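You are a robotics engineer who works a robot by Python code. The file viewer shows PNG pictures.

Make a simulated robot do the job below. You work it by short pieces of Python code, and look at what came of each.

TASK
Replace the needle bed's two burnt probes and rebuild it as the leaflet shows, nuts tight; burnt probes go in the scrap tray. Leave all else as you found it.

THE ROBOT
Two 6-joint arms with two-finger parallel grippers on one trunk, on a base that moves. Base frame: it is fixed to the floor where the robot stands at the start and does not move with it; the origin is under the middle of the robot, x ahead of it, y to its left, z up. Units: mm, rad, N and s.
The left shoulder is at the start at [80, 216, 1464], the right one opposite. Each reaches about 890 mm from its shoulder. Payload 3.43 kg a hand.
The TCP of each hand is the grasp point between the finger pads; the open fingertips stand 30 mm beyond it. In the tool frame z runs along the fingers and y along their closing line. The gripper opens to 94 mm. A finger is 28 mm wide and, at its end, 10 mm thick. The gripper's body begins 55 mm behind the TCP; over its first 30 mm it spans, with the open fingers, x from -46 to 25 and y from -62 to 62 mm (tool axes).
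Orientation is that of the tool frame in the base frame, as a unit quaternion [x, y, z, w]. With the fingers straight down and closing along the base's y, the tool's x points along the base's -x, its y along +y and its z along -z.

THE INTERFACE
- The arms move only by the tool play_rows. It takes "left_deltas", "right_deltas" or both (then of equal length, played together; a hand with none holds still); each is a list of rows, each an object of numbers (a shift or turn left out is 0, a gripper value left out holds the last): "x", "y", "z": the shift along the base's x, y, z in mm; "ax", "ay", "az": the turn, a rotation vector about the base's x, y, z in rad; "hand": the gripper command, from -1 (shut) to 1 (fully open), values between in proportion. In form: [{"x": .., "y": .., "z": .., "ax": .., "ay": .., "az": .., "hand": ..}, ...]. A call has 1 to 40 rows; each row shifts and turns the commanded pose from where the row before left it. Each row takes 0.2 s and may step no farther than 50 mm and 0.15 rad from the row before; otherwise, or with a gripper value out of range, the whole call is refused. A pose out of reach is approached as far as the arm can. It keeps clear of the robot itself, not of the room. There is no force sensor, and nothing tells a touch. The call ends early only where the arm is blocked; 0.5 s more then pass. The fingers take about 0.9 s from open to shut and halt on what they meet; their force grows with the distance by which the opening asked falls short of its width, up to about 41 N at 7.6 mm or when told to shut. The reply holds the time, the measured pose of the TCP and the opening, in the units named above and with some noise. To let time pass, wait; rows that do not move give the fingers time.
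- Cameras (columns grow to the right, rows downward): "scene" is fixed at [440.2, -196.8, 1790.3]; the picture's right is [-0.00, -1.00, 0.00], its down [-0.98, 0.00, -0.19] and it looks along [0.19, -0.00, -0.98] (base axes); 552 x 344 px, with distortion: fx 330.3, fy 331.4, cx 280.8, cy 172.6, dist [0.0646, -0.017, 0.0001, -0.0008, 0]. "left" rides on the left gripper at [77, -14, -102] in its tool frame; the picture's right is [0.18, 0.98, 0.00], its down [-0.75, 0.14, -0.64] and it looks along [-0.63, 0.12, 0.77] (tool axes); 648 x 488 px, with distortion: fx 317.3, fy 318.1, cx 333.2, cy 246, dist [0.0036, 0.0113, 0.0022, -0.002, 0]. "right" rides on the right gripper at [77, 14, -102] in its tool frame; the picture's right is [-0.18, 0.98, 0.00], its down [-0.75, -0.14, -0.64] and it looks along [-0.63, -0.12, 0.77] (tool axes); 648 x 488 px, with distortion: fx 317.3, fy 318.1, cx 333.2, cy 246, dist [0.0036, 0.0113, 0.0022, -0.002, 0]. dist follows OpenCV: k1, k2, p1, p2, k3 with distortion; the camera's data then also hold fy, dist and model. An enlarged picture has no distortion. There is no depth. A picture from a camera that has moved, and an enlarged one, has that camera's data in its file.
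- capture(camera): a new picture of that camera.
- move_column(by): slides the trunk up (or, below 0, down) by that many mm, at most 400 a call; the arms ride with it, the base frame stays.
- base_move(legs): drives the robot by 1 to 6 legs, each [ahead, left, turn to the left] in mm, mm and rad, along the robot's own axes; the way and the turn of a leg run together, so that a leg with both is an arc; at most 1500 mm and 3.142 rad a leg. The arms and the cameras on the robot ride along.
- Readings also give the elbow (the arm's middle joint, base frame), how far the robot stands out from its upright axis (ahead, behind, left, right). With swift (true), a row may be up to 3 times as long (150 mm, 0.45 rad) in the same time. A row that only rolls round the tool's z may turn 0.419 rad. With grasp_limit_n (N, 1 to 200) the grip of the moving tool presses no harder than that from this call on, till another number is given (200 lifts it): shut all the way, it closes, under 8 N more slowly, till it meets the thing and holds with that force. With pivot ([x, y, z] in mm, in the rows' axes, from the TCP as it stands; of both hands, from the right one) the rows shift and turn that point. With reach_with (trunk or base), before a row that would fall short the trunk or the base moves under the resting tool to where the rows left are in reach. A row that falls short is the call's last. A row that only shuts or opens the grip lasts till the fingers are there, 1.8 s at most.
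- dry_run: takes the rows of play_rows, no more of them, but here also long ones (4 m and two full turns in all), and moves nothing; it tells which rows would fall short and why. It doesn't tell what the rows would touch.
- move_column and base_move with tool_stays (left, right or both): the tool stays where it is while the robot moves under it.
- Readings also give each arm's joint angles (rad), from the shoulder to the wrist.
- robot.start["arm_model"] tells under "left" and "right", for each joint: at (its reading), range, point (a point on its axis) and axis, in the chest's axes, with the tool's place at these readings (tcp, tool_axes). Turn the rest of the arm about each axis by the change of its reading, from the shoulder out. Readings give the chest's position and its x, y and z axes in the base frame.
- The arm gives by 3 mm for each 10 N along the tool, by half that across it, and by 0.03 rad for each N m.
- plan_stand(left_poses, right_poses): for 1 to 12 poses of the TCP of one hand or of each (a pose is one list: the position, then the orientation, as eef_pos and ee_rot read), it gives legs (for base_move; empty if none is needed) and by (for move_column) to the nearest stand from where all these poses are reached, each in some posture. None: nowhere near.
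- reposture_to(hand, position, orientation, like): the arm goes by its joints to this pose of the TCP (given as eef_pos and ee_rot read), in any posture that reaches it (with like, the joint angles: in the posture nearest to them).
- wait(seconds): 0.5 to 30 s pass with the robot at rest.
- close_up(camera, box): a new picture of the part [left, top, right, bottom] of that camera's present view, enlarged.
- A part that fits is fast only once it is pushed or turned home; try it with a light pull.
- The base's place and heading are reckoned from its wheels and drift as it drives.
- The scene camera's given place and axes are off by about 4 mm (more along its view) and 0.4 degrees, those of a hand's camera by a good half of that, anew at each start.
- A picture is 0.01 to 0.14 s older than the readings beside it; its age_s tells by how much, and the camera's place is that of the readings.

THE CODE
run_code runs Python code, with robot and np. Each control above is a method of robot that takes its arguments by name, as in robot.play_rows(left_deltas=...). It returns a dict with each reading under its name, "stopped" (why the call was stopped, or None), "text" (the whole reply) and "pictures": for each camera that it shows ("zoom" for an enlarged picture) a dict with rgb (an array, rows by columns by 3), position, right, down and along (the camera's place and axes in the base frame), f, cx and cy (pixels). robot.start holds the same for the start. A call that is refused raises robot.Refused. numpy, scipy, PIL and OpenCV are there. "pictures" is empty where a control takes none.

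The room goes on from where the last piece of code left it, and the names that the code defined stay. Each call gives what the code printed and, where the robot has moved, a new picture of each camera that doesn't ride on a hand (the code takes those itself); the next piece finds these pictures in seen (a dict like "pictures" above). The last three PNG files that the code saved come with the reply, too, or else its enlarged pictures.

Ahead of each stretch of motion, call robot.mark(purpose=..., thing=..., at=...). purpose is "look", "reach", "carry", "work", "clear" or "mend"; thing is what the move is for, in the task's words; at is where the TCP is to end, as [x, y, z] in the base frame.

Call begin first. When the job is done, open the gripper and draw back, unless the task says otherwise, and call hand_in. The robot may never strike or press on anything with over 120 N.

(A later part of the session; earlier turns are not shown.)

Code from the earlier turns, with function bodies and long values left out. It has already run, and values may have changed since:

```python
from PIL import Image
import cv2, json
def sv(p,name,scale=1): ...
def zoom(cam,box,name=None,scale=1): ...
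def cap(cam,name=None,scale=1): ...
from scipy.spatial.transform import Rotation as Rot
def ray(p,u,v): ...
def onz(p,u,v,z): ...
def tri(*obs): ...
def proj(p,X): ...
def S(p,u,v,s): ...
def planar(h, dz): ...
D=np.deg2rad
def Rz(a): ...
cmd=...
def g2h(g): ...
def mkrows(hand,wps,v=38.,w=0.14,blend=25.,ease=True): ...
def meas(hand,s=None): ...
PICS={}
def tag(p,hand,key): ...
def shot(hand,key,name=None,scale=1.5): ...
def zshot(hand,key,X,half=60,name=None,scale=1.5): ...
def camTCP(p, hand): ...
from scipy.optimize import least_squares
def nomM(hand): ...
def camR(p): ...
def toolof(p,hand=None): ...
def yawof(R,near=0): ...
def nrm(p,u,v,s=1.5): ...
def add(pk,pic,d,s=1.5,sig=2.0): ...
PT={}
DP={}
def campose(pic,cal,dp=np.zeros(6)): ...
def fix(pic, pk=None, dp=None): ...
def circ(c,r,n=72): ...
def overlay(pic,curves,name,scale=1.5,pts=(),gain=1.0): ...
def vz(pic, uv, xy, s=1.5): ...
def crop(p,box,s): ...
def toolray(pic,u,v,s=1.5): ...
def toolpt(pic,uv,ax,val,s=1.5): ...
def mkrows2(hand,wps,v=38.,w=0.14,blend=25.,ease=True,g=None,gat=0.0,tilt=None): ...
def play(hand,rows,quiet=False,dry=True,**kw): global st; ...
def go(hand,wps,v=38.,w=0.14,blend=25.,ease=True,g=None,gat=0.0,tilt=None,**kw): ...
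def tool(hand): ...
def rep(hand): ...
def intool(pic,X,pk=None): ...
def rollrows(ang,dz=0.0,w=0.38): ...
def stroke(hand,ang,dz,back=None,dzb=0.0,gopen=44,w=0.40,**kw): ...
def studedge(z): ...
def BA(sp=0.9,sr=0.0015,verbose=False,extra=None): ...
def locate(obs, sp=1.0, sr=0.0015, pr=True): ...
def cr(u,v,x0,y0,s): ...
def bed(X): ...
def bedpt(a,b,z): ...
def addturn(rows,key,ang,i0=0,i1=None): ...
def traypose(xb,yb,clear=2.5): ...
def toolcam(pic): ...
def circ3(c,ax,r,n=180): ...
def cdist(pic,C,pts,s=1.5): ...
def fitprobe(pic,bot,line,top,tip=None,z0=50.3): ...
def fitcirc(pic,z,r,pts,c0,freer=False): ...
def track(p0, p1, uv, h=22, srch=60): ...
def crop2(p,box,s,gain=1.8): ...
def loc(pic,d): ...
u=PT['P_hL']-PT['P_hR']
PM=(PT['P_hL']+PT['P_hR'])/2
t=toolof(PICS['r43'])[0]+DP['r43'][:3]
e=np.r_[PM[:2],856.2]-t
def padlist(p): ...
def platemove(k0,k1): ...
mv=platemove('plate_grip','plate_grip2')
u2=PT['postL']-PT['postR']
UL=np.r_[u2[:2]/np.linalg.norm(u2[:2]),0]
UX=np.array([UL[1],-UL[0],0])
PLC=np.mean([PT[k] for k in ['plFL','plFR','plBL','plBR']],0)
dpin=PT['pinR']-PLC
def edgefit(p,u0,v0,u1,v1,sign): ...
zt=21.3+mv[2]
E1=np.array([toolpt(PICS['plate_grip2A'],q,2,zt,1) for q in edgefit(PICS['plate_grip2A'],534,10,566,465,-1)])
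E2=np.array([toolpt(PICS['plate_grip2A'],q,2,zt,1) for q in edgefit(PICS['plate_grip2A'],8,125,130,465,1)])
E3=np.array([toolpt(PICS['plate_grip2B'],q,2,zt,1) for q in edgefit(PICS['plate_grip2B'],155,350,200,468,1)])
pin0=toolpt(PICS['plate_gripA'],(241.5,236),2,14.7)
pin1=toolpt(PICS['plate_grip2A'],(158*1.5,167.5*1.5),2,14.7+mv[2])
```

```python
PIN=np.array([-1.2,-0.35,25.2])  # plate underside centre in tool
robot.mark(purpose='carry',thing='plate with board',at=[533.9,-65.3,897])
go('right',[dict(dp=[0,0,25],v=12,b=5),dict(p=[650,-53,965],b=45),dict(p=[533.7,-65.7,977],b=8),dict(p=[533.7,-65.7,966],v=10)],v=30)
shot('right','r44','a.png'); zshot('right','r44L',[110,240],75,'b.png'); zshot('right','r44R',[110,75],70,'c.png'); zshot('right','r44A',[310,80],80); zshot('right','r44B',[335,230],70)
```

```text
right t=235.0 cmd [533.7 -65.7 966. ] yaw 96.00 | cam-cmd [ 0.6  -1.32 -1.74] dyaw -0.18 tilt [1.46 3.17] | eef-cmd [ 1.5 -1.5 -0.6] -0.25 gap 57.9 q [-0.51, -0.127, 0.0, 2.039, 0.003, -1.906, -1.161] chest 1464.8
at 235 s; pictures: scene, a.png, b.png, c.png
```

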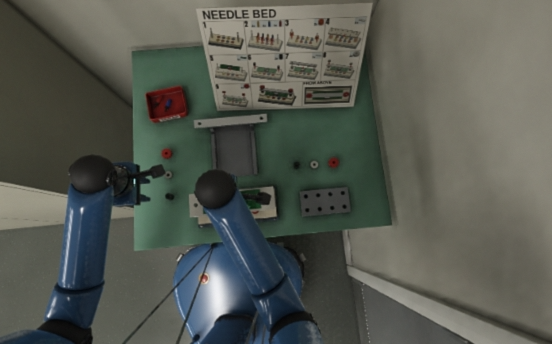

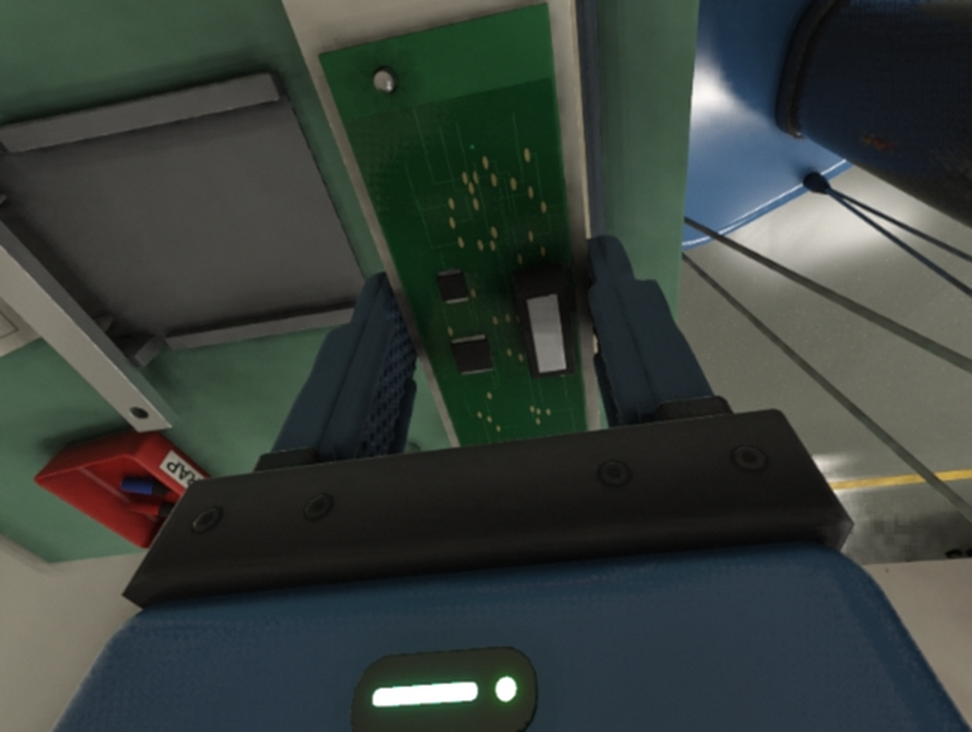

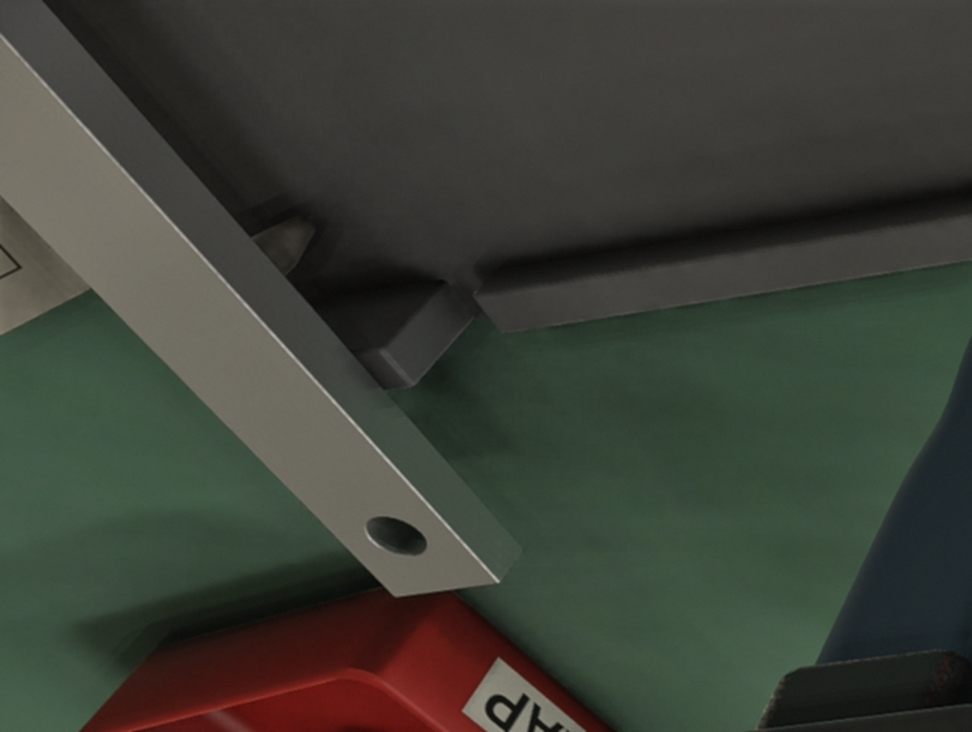

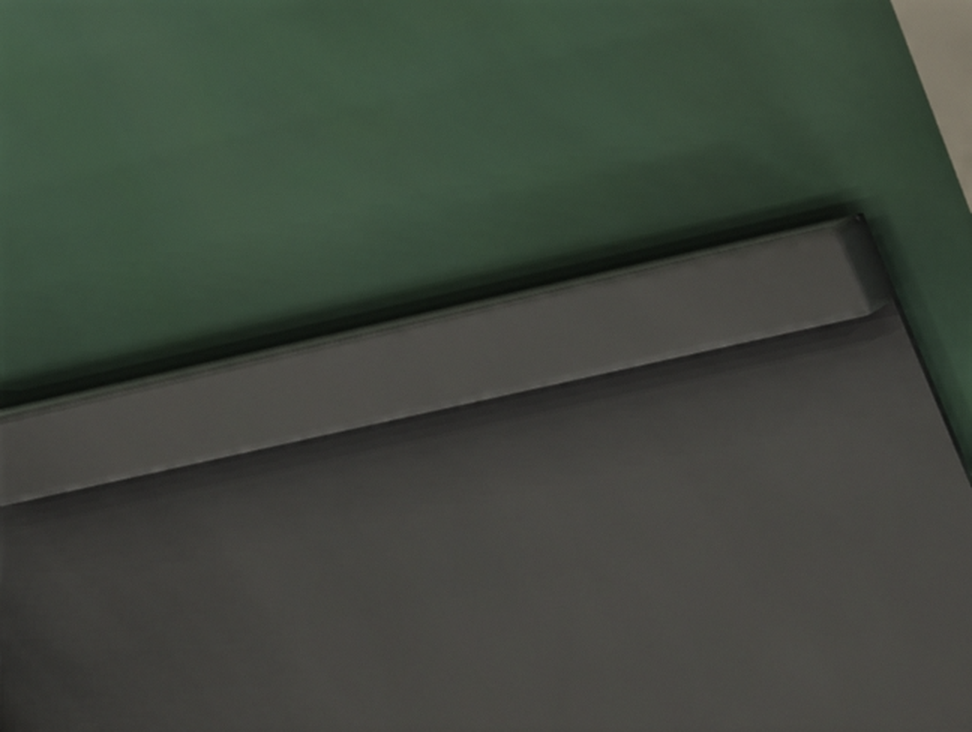

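```python
x,t,R=locate([(PICS['r44L'],dict(barholeL=(396,536),railBLi=(474,297),railBLo=(503,333),blkL_fi=(383,349))),(PICS['r44R'],dict(railFRi=(869,313),railFRo=(836,222)))])
def holes(t,R,pin,half=92): return [t+R@(pin+[s*half,0,0]) for s in (1,-1)]
hR,hL=holes(t,R,PIN); print('R',hR,PT['postR']-hR,'L',hL,PT['postL']-hL)
x2,t2,R2=locate([(PICS['plate_mid'],dict(barholeL=(103,452),railBLi=(130,369),railBLo=(138,381),railFRi=(247,115),railFRo=(236,87)))])
hR2,hL2=holes(t2,R2,np.array([66.34-66.97,-0.35,27.3])); print('check R',(PT['postR']-hR2)[:2],'L',(PT['postL']-hL2)[:2])
zoom('scene',[180,170,290,240],'c.png',1.7)
```

```text
locate res [-0.91 -0.   -0.44 -0.53 -1.24 -0.21  0.37 -0.2   0.57 -1.43  0.57  2.33] TCP [535.48 -65.89 964.59] -cmd [ 1.78 -0.19 -1.41] yaw 95.68 tilt [2.26 4.07]
R [ 544.86 -156.11  939.04] [-1.5   0.56 -2.49] L [526.67  26.98 939.75] [-1.74  0.39 -3.25]
locate res [-0.1  -0.09 -0.07  1.18  0.9   1.02  0.02 -0.9  -0.52 -0.32] TCP [534.04 -65.   934.09] -cmd [0.49 0.05 0.61] yaw 95.67 tilt [-1.27  0.68]
check R [-0.01  0.32] L [-0.28  0.15]
at 235 s; pictures: c.png
```

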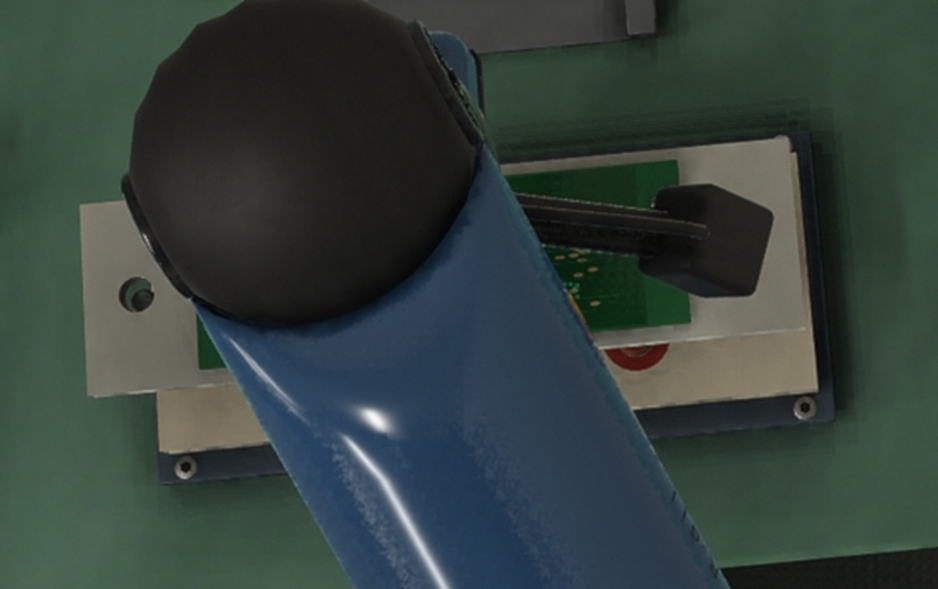

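```python
robot.mark(purpose='work',thing='plate with board',at=[533.9,-65.3,897])
play('right',[dict(x=-1.15,y=0.3,az=D(0.08),z=-0.5),dict(z=-3),dict(z=-5),dict(z=-7),dict(z=-7)])
shot('right','r45','a.png'); zshot('right','r45L',[105,250],75,'b.png'); zshot('right','r45R',[110,75],70,'c.png')
```

```text
right t=236.5 cmd [532.55 -65.4  943.5 ] yaw 96.08 | cam-cmd [-0.56 -1.66  1.72] dyaw -0.37 tilt [4.74 4.91] | eef-cmd [ 0.45 -3.    3.  ] -0.33 gap 57.9 q [-0.513, -0.145, 0.0, 1.993, 0.002, -1.841, -1.157] chest 1464.8
at 236 s; pictures: scene, a.png, b.png, c.png
```

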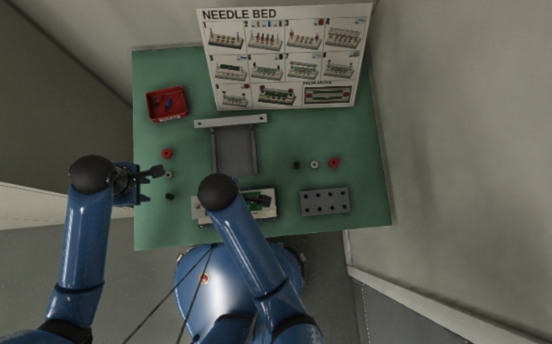

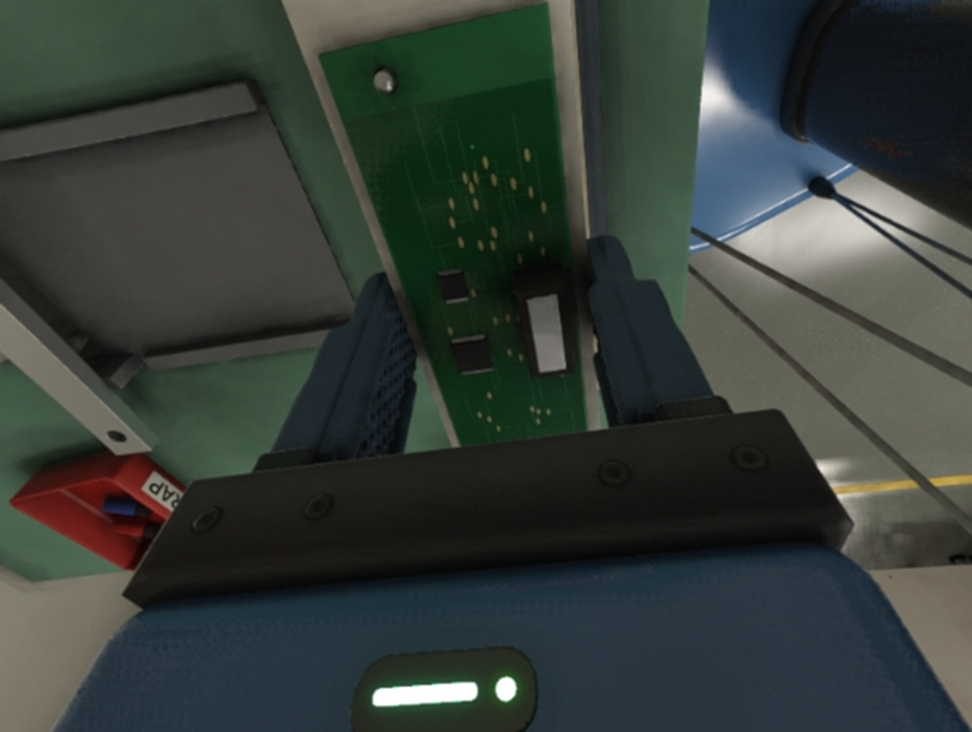

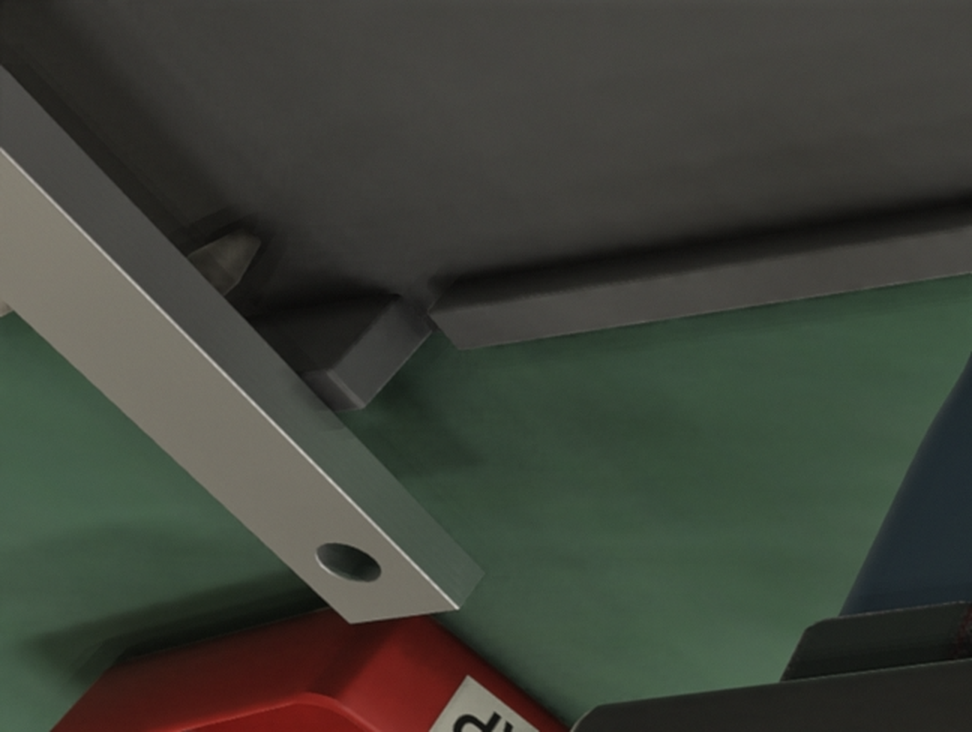

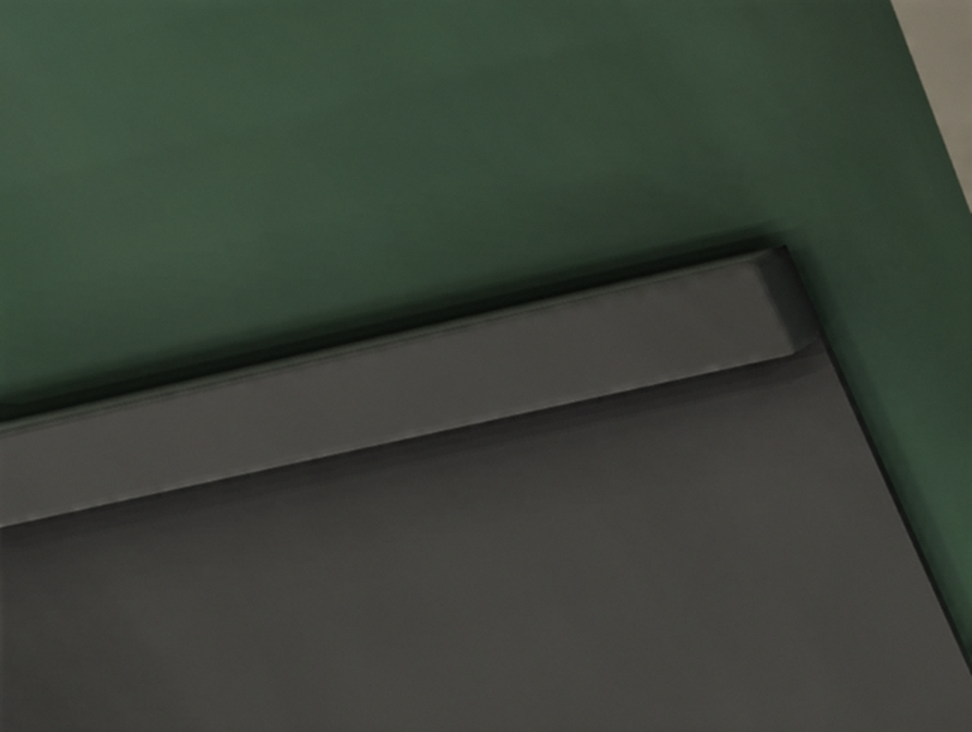

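```python
x,t,R=locate([(PICS['r45L'],dict(barholeL=(348,562),railBLi=(429,314),railBLo=(459,351),blkL_fi=(329,372))),(PICS['r45R'],dict(railFRi=(793,352),railFRo=(754,256)))])
hR,hL=holes(t,R,PIN); eR=PT['postR']-hR; eL=PT['postL']-hL; print(eR,eL)
e=(eR+eL)/2-np.array([-0.15,0.25,0]); assert np.linalg.norm(e[:2])<2.5
play('right',[dict(x=e[0]*0.8,y=e[1]*0.8,z=-3,ax=-0.002,ay=0.002),dict(z=-5),dict(z=-4),dict(z=-4),dict(z=-5)])
t,_,_=tool('right'); assert t[2]-cmd['right']['p'][2]<4
play('right',[dict(z=-7),dict(z=-7),dict(z=-3)])
shot('right','r46','a.png'); zshot('right','r46L',[95,265],75,'b.png'); zshot('right','r46R',[110,85],70,'c.png')
```

```text
locate res [-0.61  0.59 -0.62 -0.54 -0.58 -0.42  1.09 -0.69 -0.18 -1.43  0.38  2.16] TCP [532.93 -66.11 944.45] -cmd [ 0.38 -0.71  0.95] yaw 95.65 tilt [4.65 5.15]
[ 1.03  0.75 17.72] [ 0.7   0.57 16.8 ]
right t=238.1 cmd [533.36 -65.07 922.5 ] yaw 96.08 | cam-cmd [-0.05 -0.61  0.96] dyaw -0.31 tilt [ 1.78 -3.24] | eef-cmd [ 0.74 -0.33  0.  ] -0.33 gap 57.9 q [-0.518, -0.143, 0.0, 1.918, -0.003, -1.775, -1.154] chest 1464.8
right t=238.9 cmd [533.36 -65.07 905.5 ] yaw 96.08 | cam-cmd [ 0.99 -0.36  0.54] dyaw -0.48 tilt [ 1.87 -7.42] | eef-cmd [ 1.24 -0.73  0.3 ] -0.33 gap 57.9 q [-0.522, -0.143, 0.0, 1.868, -0.009, -1.726, -1.15] chest 1463.8
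at 239 s; pictures: scene, a.png, b.png, c.png
```

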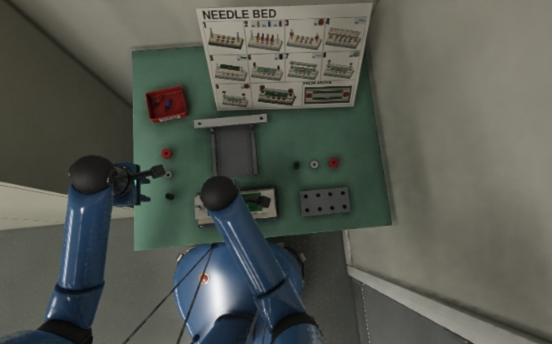

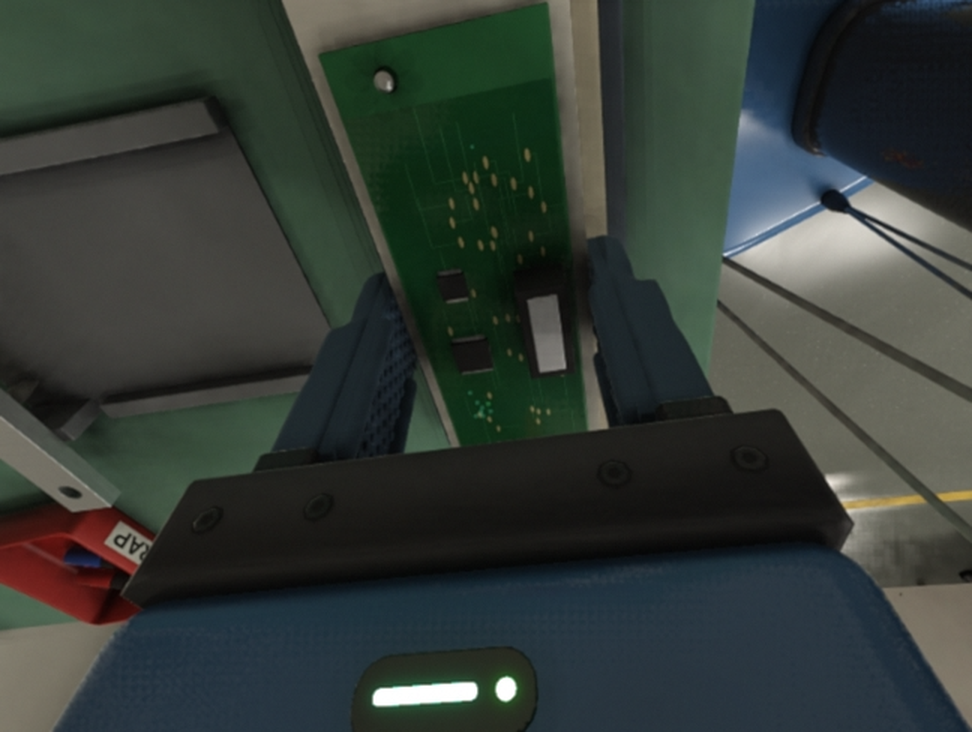

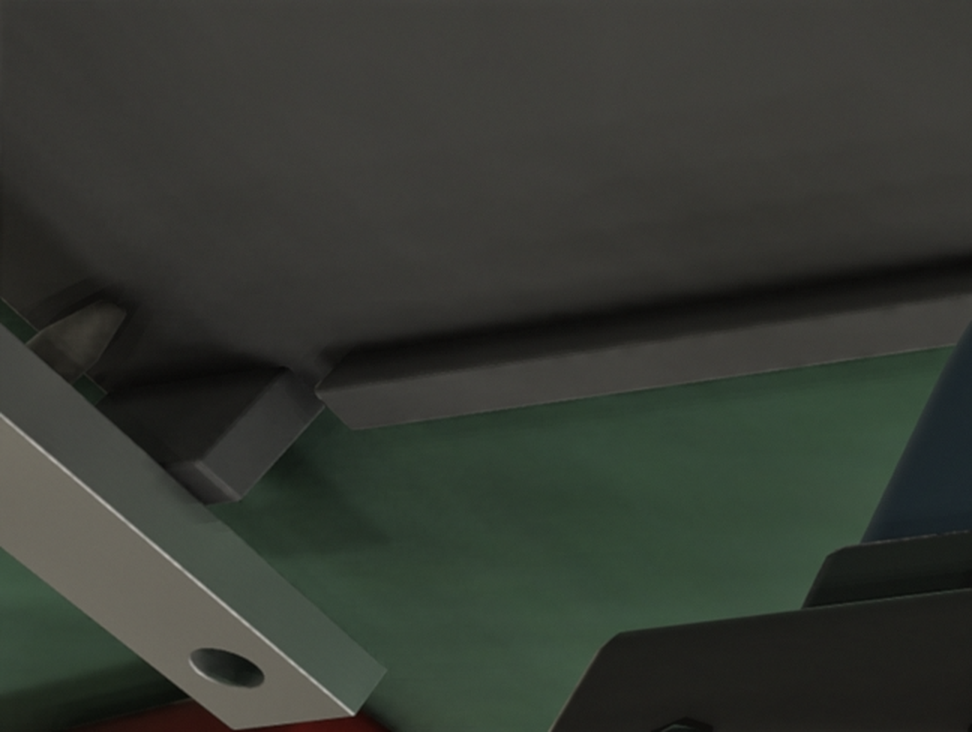

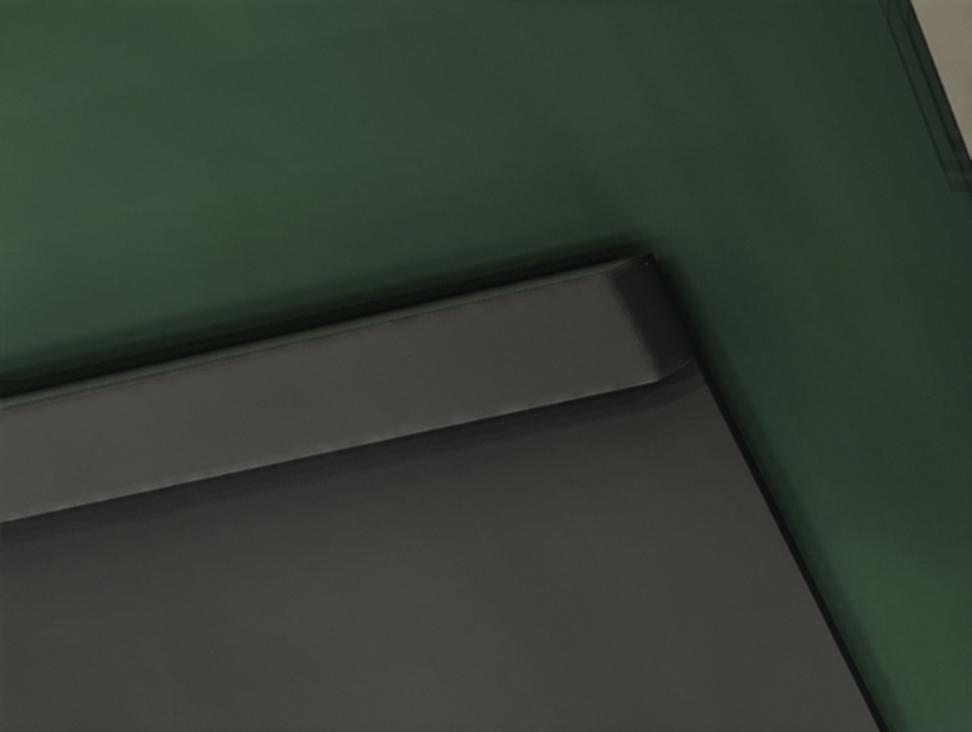

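```python
play('right',[dict(z=-3,ax=0.002),dict(z=-3),dict(z=-2.5),dict(z=-2.3)])
shot('right','r47','a.png'); zshot('right','r47L',[95,275],75,'b.png'); zshot('right','r47R',[110,90],70,'c.png')
```

```text
right t=240.0 cmd [533.36 -65.07 894.7 ] yaw 96.08 | cam-cmd [ 2.2  -0.4   1.35] dyaw -0.40 tilt [4.07 2.8 ] | eef-cmd [ 0.94 -0.93  1.5 ] -0.33 gap 57.9 q [-0.517, -0.147, 0.0, 1.838, 0.002, -1.689, -1.154] chest 1463.9
at 240 s; pictures: scene, a.png, b.png, c.png
```

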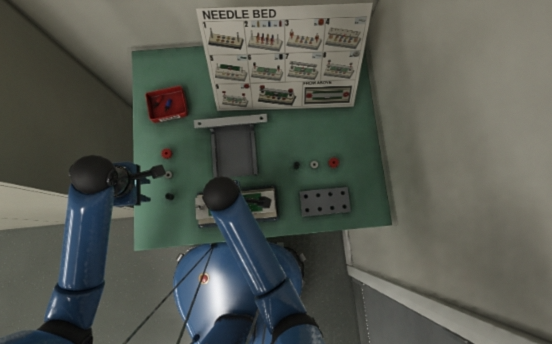

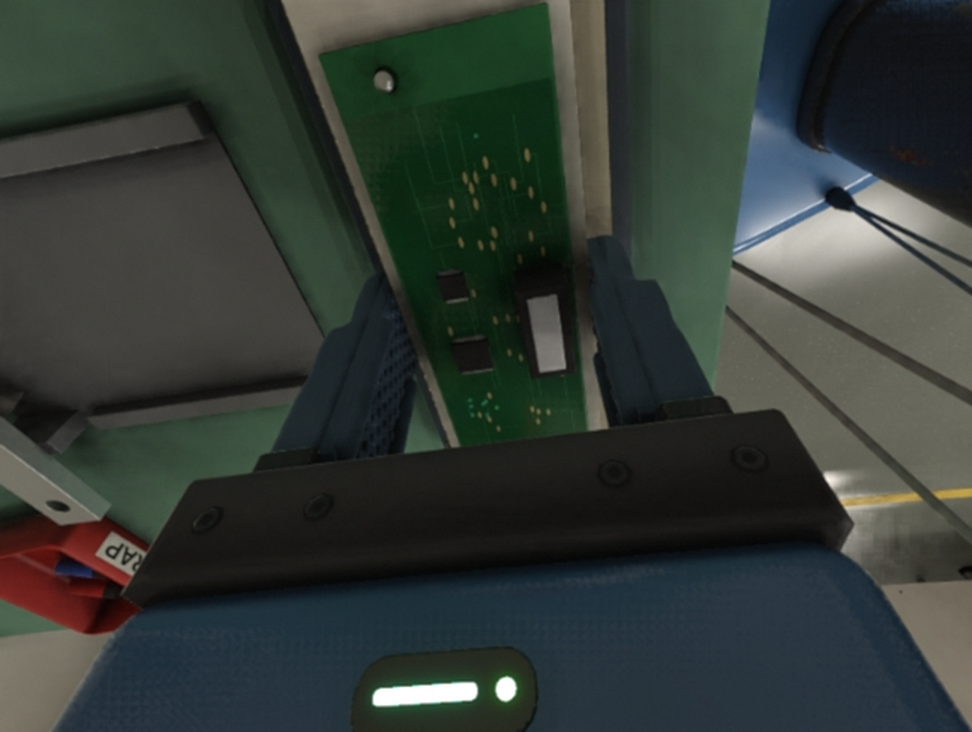

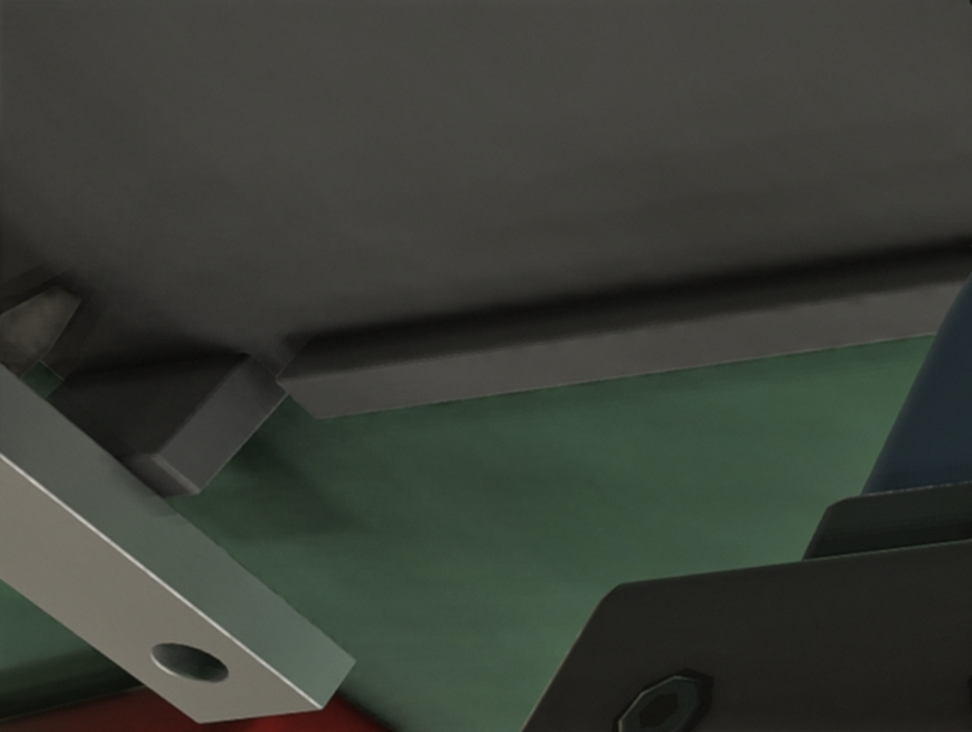

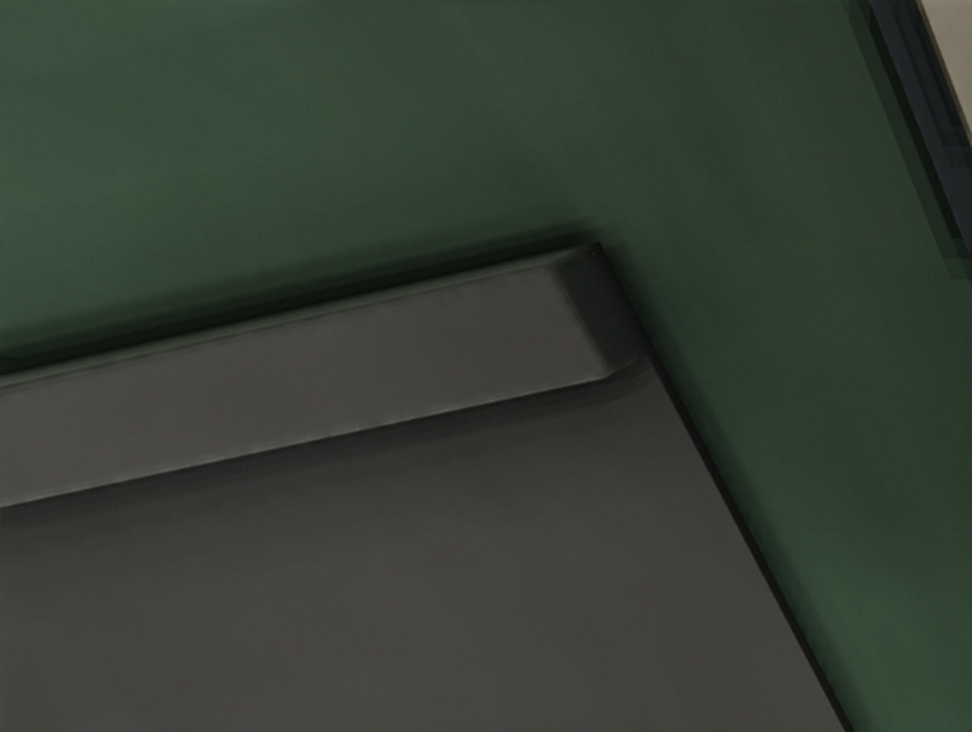

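```python
robot.mark(purpose='clear',thing='plate with board',at=[534,-65,945])
play('right',[dict(hand=g2h(76))])
robot.mark(purpose='reach',thing='right spacer',at=[655,-235,857])
go('right',[dict(dp=[0,0,45],v=22,b=20),dict(p=[570,-105,978])])
shot('right','r48','a.png'); zshot('right','r48a',[385,110],100,'b.png')
go('right',[dict(p=[615,-180,975],b=40),dict(p=[654.6,-235.3,925],b=20),dict(p=[654.6,-235.3,857],v=15)],g=36)
zshot('right','r49',[330,190],70,'c.png')
```

```text
right t=240.9 cmd [533.36 -65.07 894.7 ] yaw 96.08 | cam-cmd [2.07 1.56 0.65] dyaw -0.36 tilt [-5.53  2.39] | eef-cmd [ 0.44 -0.33 -0.1 ] -0.33 gap 76.4 q [-0.515, -0.141, 0.0, 1.831, 0.005, -1.693, -1.155] chest 1462.9
right t=242.4 cmd [ 570. -105.  978.] yaw 96.08 | cam-cmd [ 4.23 -1.19  1.72] dyaw -0.39 tilt [-6.81  4.62] | eef-cmd [ 3.3 -2.1  0.8] -0.33 gap 76.4 q [-0.339, -0.061, 0.0, 2.016, 0.007, -1.958, -1.33] chest 1462.9
right t=244.7 cmd [ 654.6 -235.3  857. ] yaw 96.08 | cam-cmd [1.96 0.99 0.34] dyaw -0.29 tilt [-1.38 -0.66] | eef-cmd [2.6 0.5 0.2] -0.33 gap 36.8 q [0.051, 0.094, 0.0, 1.454, 0.0, -1.55, -1.723] chest 1462.9
at 245 s; pictures: scene, a.png, b.png, c.png
```

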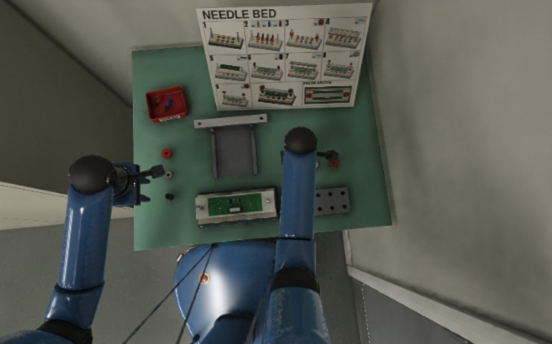

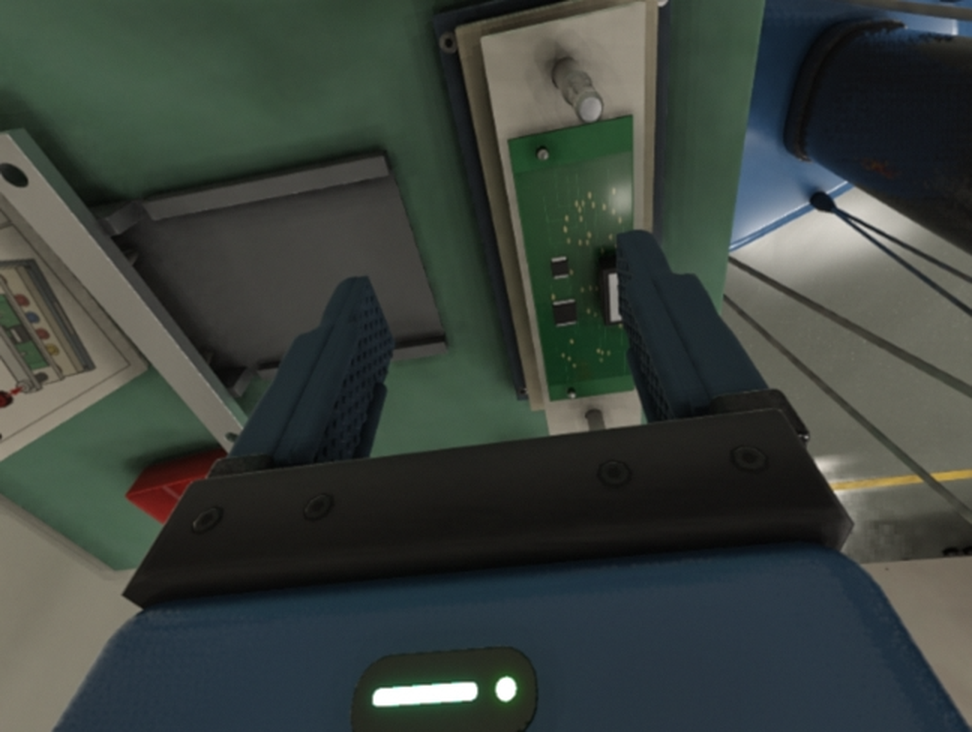

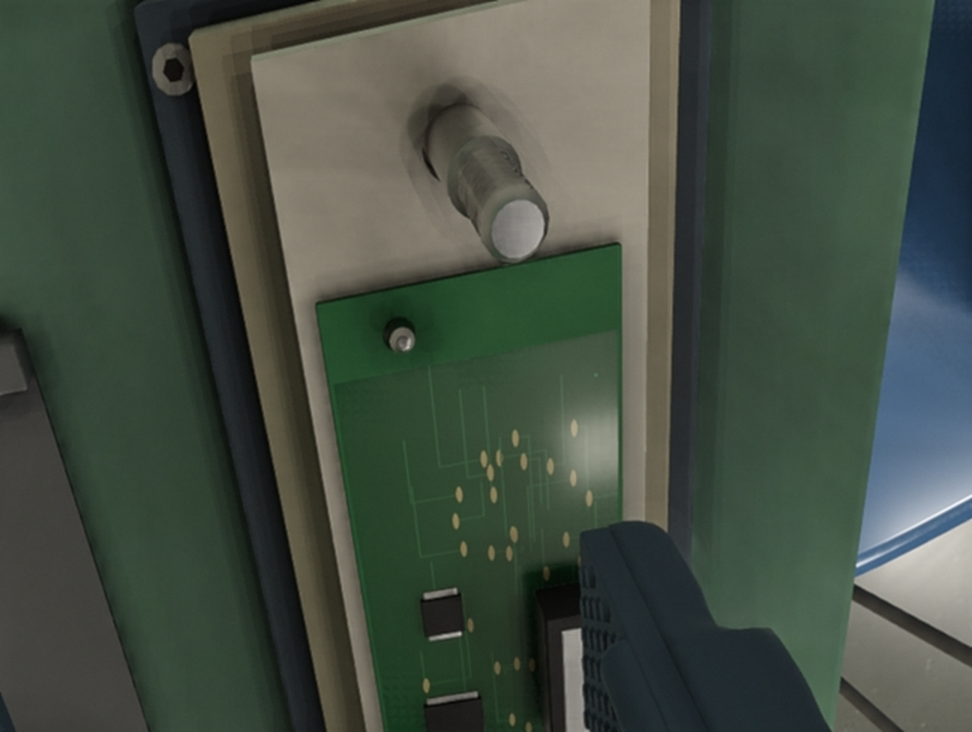

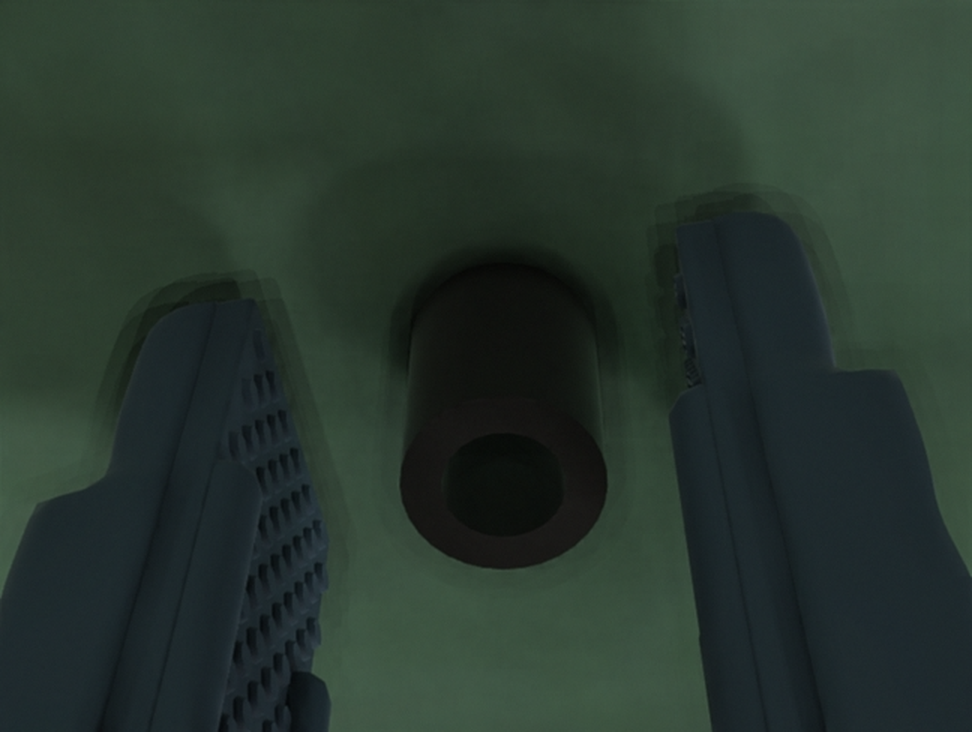

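```python
x,t,R=locate([(PICS['r48a'],dict(scrBR=(174,70),blkBR=(189,38),postR=(518,228))),(PICS['r48'],dict(blkBL=(532,411),railFLo=(447,352),barholeR=(13,175)))])
a=fix(PICS['r48a'],dp=x); b=fix(PICS['r48'],dp=x)
for n,p,uv in [('pinR',a,(403,344)),('pcbBR',a,(316,304)),('pcbFR',a,(621,245)),('plBR',a,(251,61)),('pinL',b,(572,394)),('pcbBL',b,(550,402))]:
    print(n,'lateral at old z',onz(*S(p,*uv,1.5),PT[n][2])[:2]-PT[n][:2])
play('right',[dict(x=-1.1),dict(hand=-1)])
zshot('right','r50',[330,190],70,'a.png')
robot.mark(purpose='carry',thing='right spacer',at=[543.4,-155.5,914])
go('right',[dict(dp=[0,0,60],b=30),dict(p=[600,-195,984],b=35),dict(p=[542.3,-155.8,984],b=5),dict(p=[542.3,-155.8,978],v=8)])
zshot('right','r51',[330,150],90,'b.png'); zshot('right','r51z',[330,180],50,'c.png')
```

```text
locate res [-0.15  0.06  0.04 -0.48 -0.05  0.07 -0.14 -0.35  0.17  0.72  0.71 -0.04] TCP [ 573.9  -106.63  979.21] -cmd [ 3.9  -1.63  1.21] yaw 95.71 tilt [-7.2  4.5]
pinR lateral at old z [0.43 1.21]
pcbBR lateral at old z [0.76 0.66]
pcbFR lateral at old z [0.48 0.76]
plBR lateral at old z [0.34 0.4 ]
pinL lateral at old z [ 0.43 -0.53]
pcbBL lateral at old z [0.76 1.41]
right t=245.6 cmd [ 653.5 -235.3  857. ] yaw 96.08 | cam-cmd [2.2  1.21 0.22] dyaw -0.33 tilt [ 0.54 -2.34] | eef-cmd [ 2.5 -0.1 -0.4] -0.33 gap 16.6 q [0.051, 0.089, 0.0, 1.461, 0.0, -1.55, -1.723] chest 1462.9
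right t=247.7 cmd [ 542.3 -155.8  978. ] yaw 96.08 | cam-cmd [0.89 0.91 2.99] dyaw -0.42 tilt [-1.83 -1.29] | eef-cmd [ 1.1 -0.7  1.1] -0.33 gap 16.6 q [-0.215, -0.18, 0.0, 2.135, 0.0, -1.957, -1.456] chest 1462.9
at 248 s; pictures: scene, a.png, b.png, c.png
```

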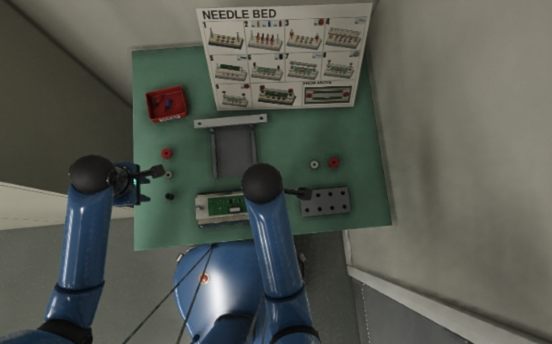

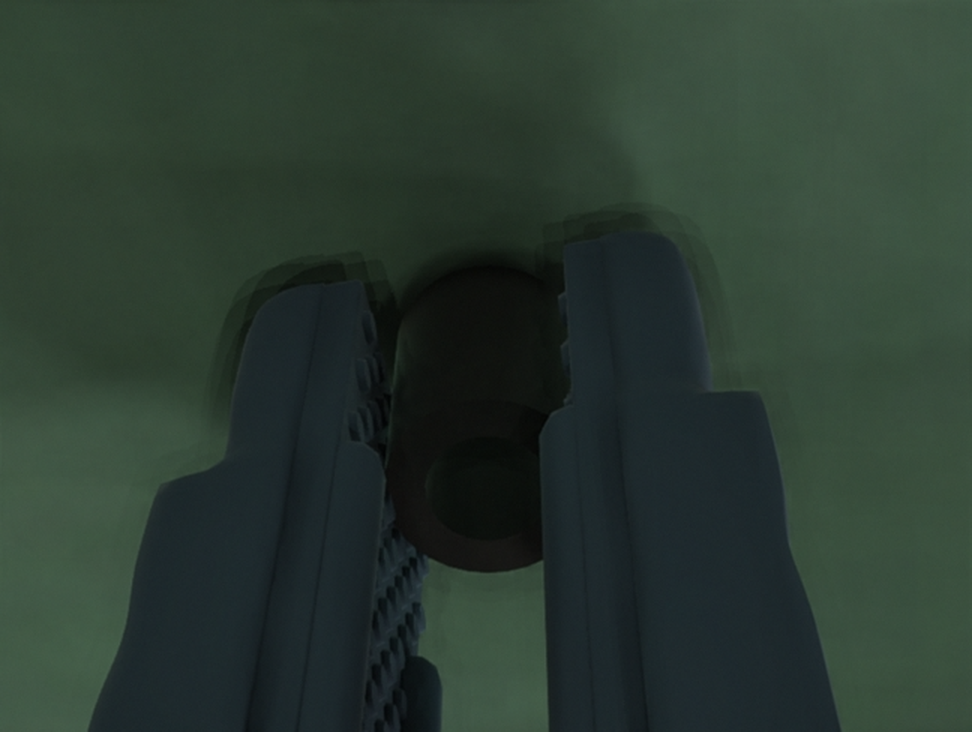

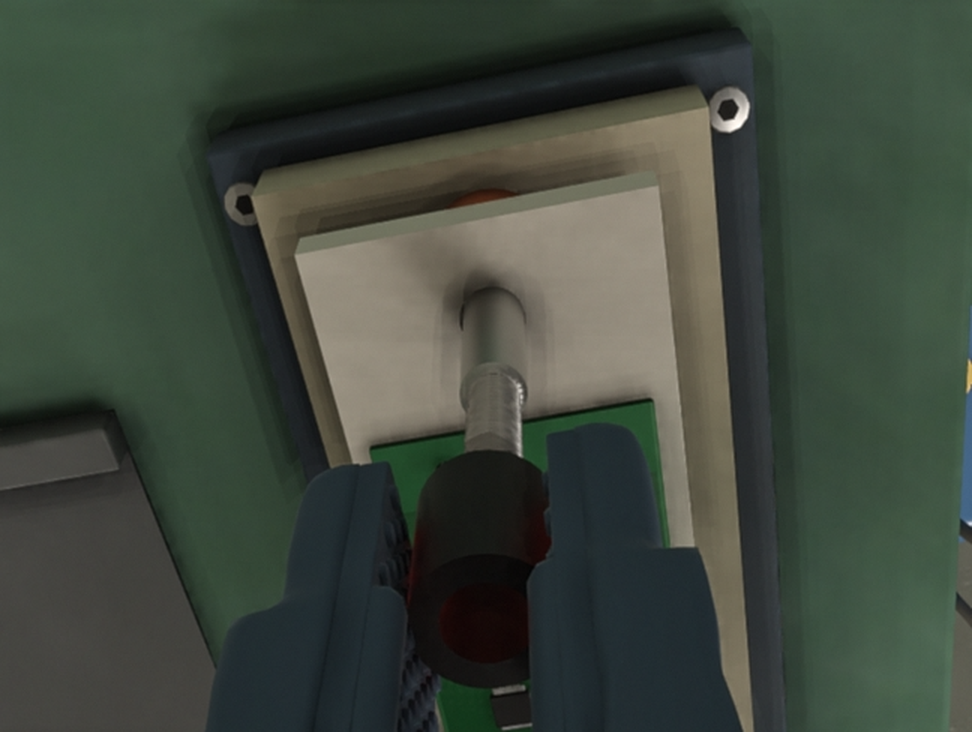

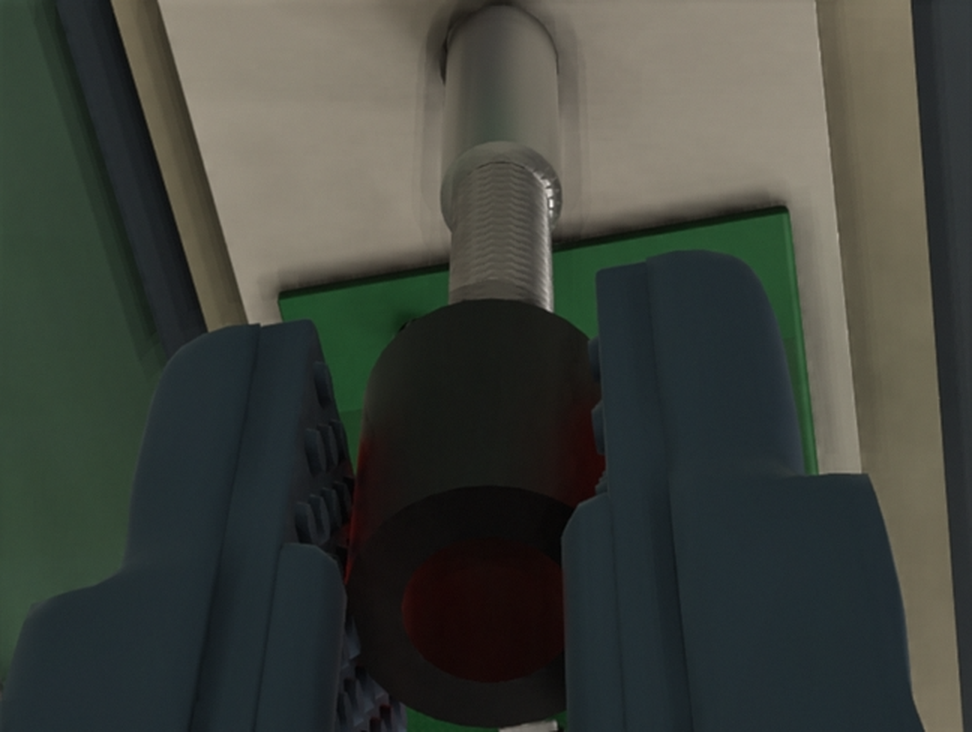

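```python
def fitring(pic,curves,z0,sz=0.6):
    # curves: (dz from underside upward, radius, points); returns underside centre in tool
    tc=toolcam(pic)
    def f(x): return np.r_[np.concatenate([cdist(tc,circ([x[0],x[1],x[2]-dz],r,180),pts)/2 for dz,r,pts in curves]),(x[2]-z0)/sz]
    s=least_squares(f,[0,0,z0]); print('in tool',s.x,'res',s.fun); return s.x
sp=fitring(PICS['r51z'],[(0,9,[(370,374),(400,334),(440,308),(490,299),(540,308),(585,335)]),(24,9,[(347,600),(385,695),(440,720),(490,727),(545,718)]),(24,5.4,[(402,610),(425,665),(485,682),(545,665)])],36.7)
x,t,R=locate([(PICS['r51'],dict(scrFR=(729,109),blkBR=(254,194),blkFR=(708,107),railFRi=(119,470)))])
B=t+R@sp; e=PT['postR']-B; print(B,e); assert np.linalg.norm(e[:2])<2.5
robot.mark(purpose='work',thing='right spacer',at=[543.4,-155.5,914])
go('right',[dict(dp=[e[0]*0.8,e[1]*0.8,-3],v=4,b=1),dict(dp=[0,0,-24])],v=8)
zshot('right','r52',[330,165],90,'b.png')
```

```text
in tool [ 0.49 -0.3  37.46] res [-0.01 -0.66  0.12  0.02 -0.17 -0.01 -1.8   1.18 -0.65 -0.82 -0.76 -0.23  1.97 -0.57 -0.67  1.27]
locate res [ 0.04  0.15 -0.76  0.97 -0.17 -0.62  0.84 -0.75] TCP [ 543.77 -155.02  980.53] -cmd [1.47 0.78 2.53] yaw 95.68 tilt [-1.84 -1.49]
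[ 544.05 -155.53  943.07] [-0.68 -0.02 -6.52]
right t=249.0 cmd [ 541.75 -155.82  951.  ] yaw 96.08 | cam-cmd [ 1.32 -1.12  1.03] dyaw -0.36 tilt [-2.16 -0.77] | eef-cmd [ 2.25 -0.88  0.3 ] -0.33 gap 16.6 q [-0.209, -0.197, 0.0, 2.063, 0.0, -1.866, -1.461] chest 1462.9
at 249 s; pictures: scene, b.png
```

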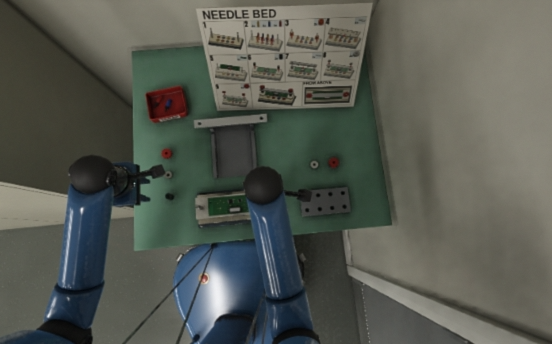

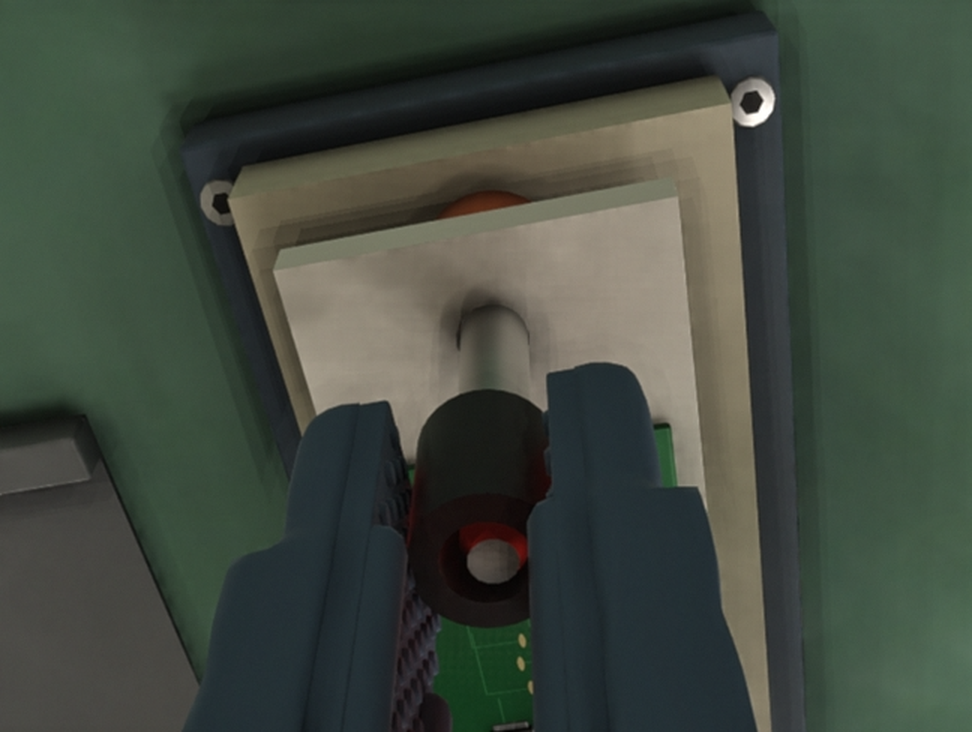

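```python
go('right',[dict(dp=[-0.35,0.1,-14],v=5,b=1),dict(dp=[0,0,-24])],v=9)
zshot('right','r53',[330,190],70,'a.png')
t,_,_=tool('right'); assert t[2]<917.5
robot.mark(purpose='clear',thing='right spacer',at=[543,-156,975])
play('right',[dict(hand=g2h(38))])
robot.mark(purpose='reach',thing='bar',at=[785,-39,871])
go('right',[dict(dp=[0,0,62],v=22,b=10),dict(p=[620,-150,978],b=40),dict(p=[715,-110,950])])
shot('right','r54','b.png')
robot.mark(purpose='reach',thing='left spacer',at=[560,132,857])
go('left',[dict(p=[560,129.5,925],b=15),dict(p=[560,129.5,856.5],v=15)],tilt=(0.003,0))
zshot('left','l21',[340,195],70,'c.png')
```

```text
right t=250.6 cmd [ 541.4  -155.72  913.  ] yaw 96.08 | cam-cmd [1.11 0.59 2.29] dyaw -0.36 tilt [-1.76  1.27] | eef-cmd [ 0.7  -0.88  2.1 ] -0.33 gap 16.6 q [-0.213, -0.211, 0.0, 1.957, 0.002, -1.744, -1.459] chest 1463.0
right t=251.5 cmd [ 541.4  -155.72  913.  ] yaw 96.08 | cam-cmd [ 0.66  0.92 -0.05] dyaw -0.23 tilt [-0.51 -0.59] | eef-cmd [ 1.7  -1.18  0.5 ] -0.33 gap 37.7 q [-0.213, -0.213, 0.0, 1.951, 0.0, -1.738, -1.457] chest 1462.9
right t=253.8 cmd [ 715. -110.  950.] yaw 96.08 | cam-cmd [ 1.72 -0.73  1.52] dyaw -0.20 tilt [-1.47 -0.9 ] | eef-cmd [ 2.5 -2.5  2.3] -0.33 gap 37.7 q [-0.227, 0.295, 0.0, 1.484, 0.0, -1.78, -1.445] chest 1462.9
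left t=255.4 cmd [560.  129.5 856.5] yaw 95.70 | cam-cmd [-0.65  2.33 -0.37] dyaw 0.13 tilt [0.31 1.82] | eef-cmd [ 1.6  2.3 -0.7] 0.14 gap 35.5 q [-0.283, -0.145, 0.0, 1.712, -0.002, -1.567, 1.953] chest 1462.9
at 255 s; pictures: scene, a.png, b.png, c.png
```

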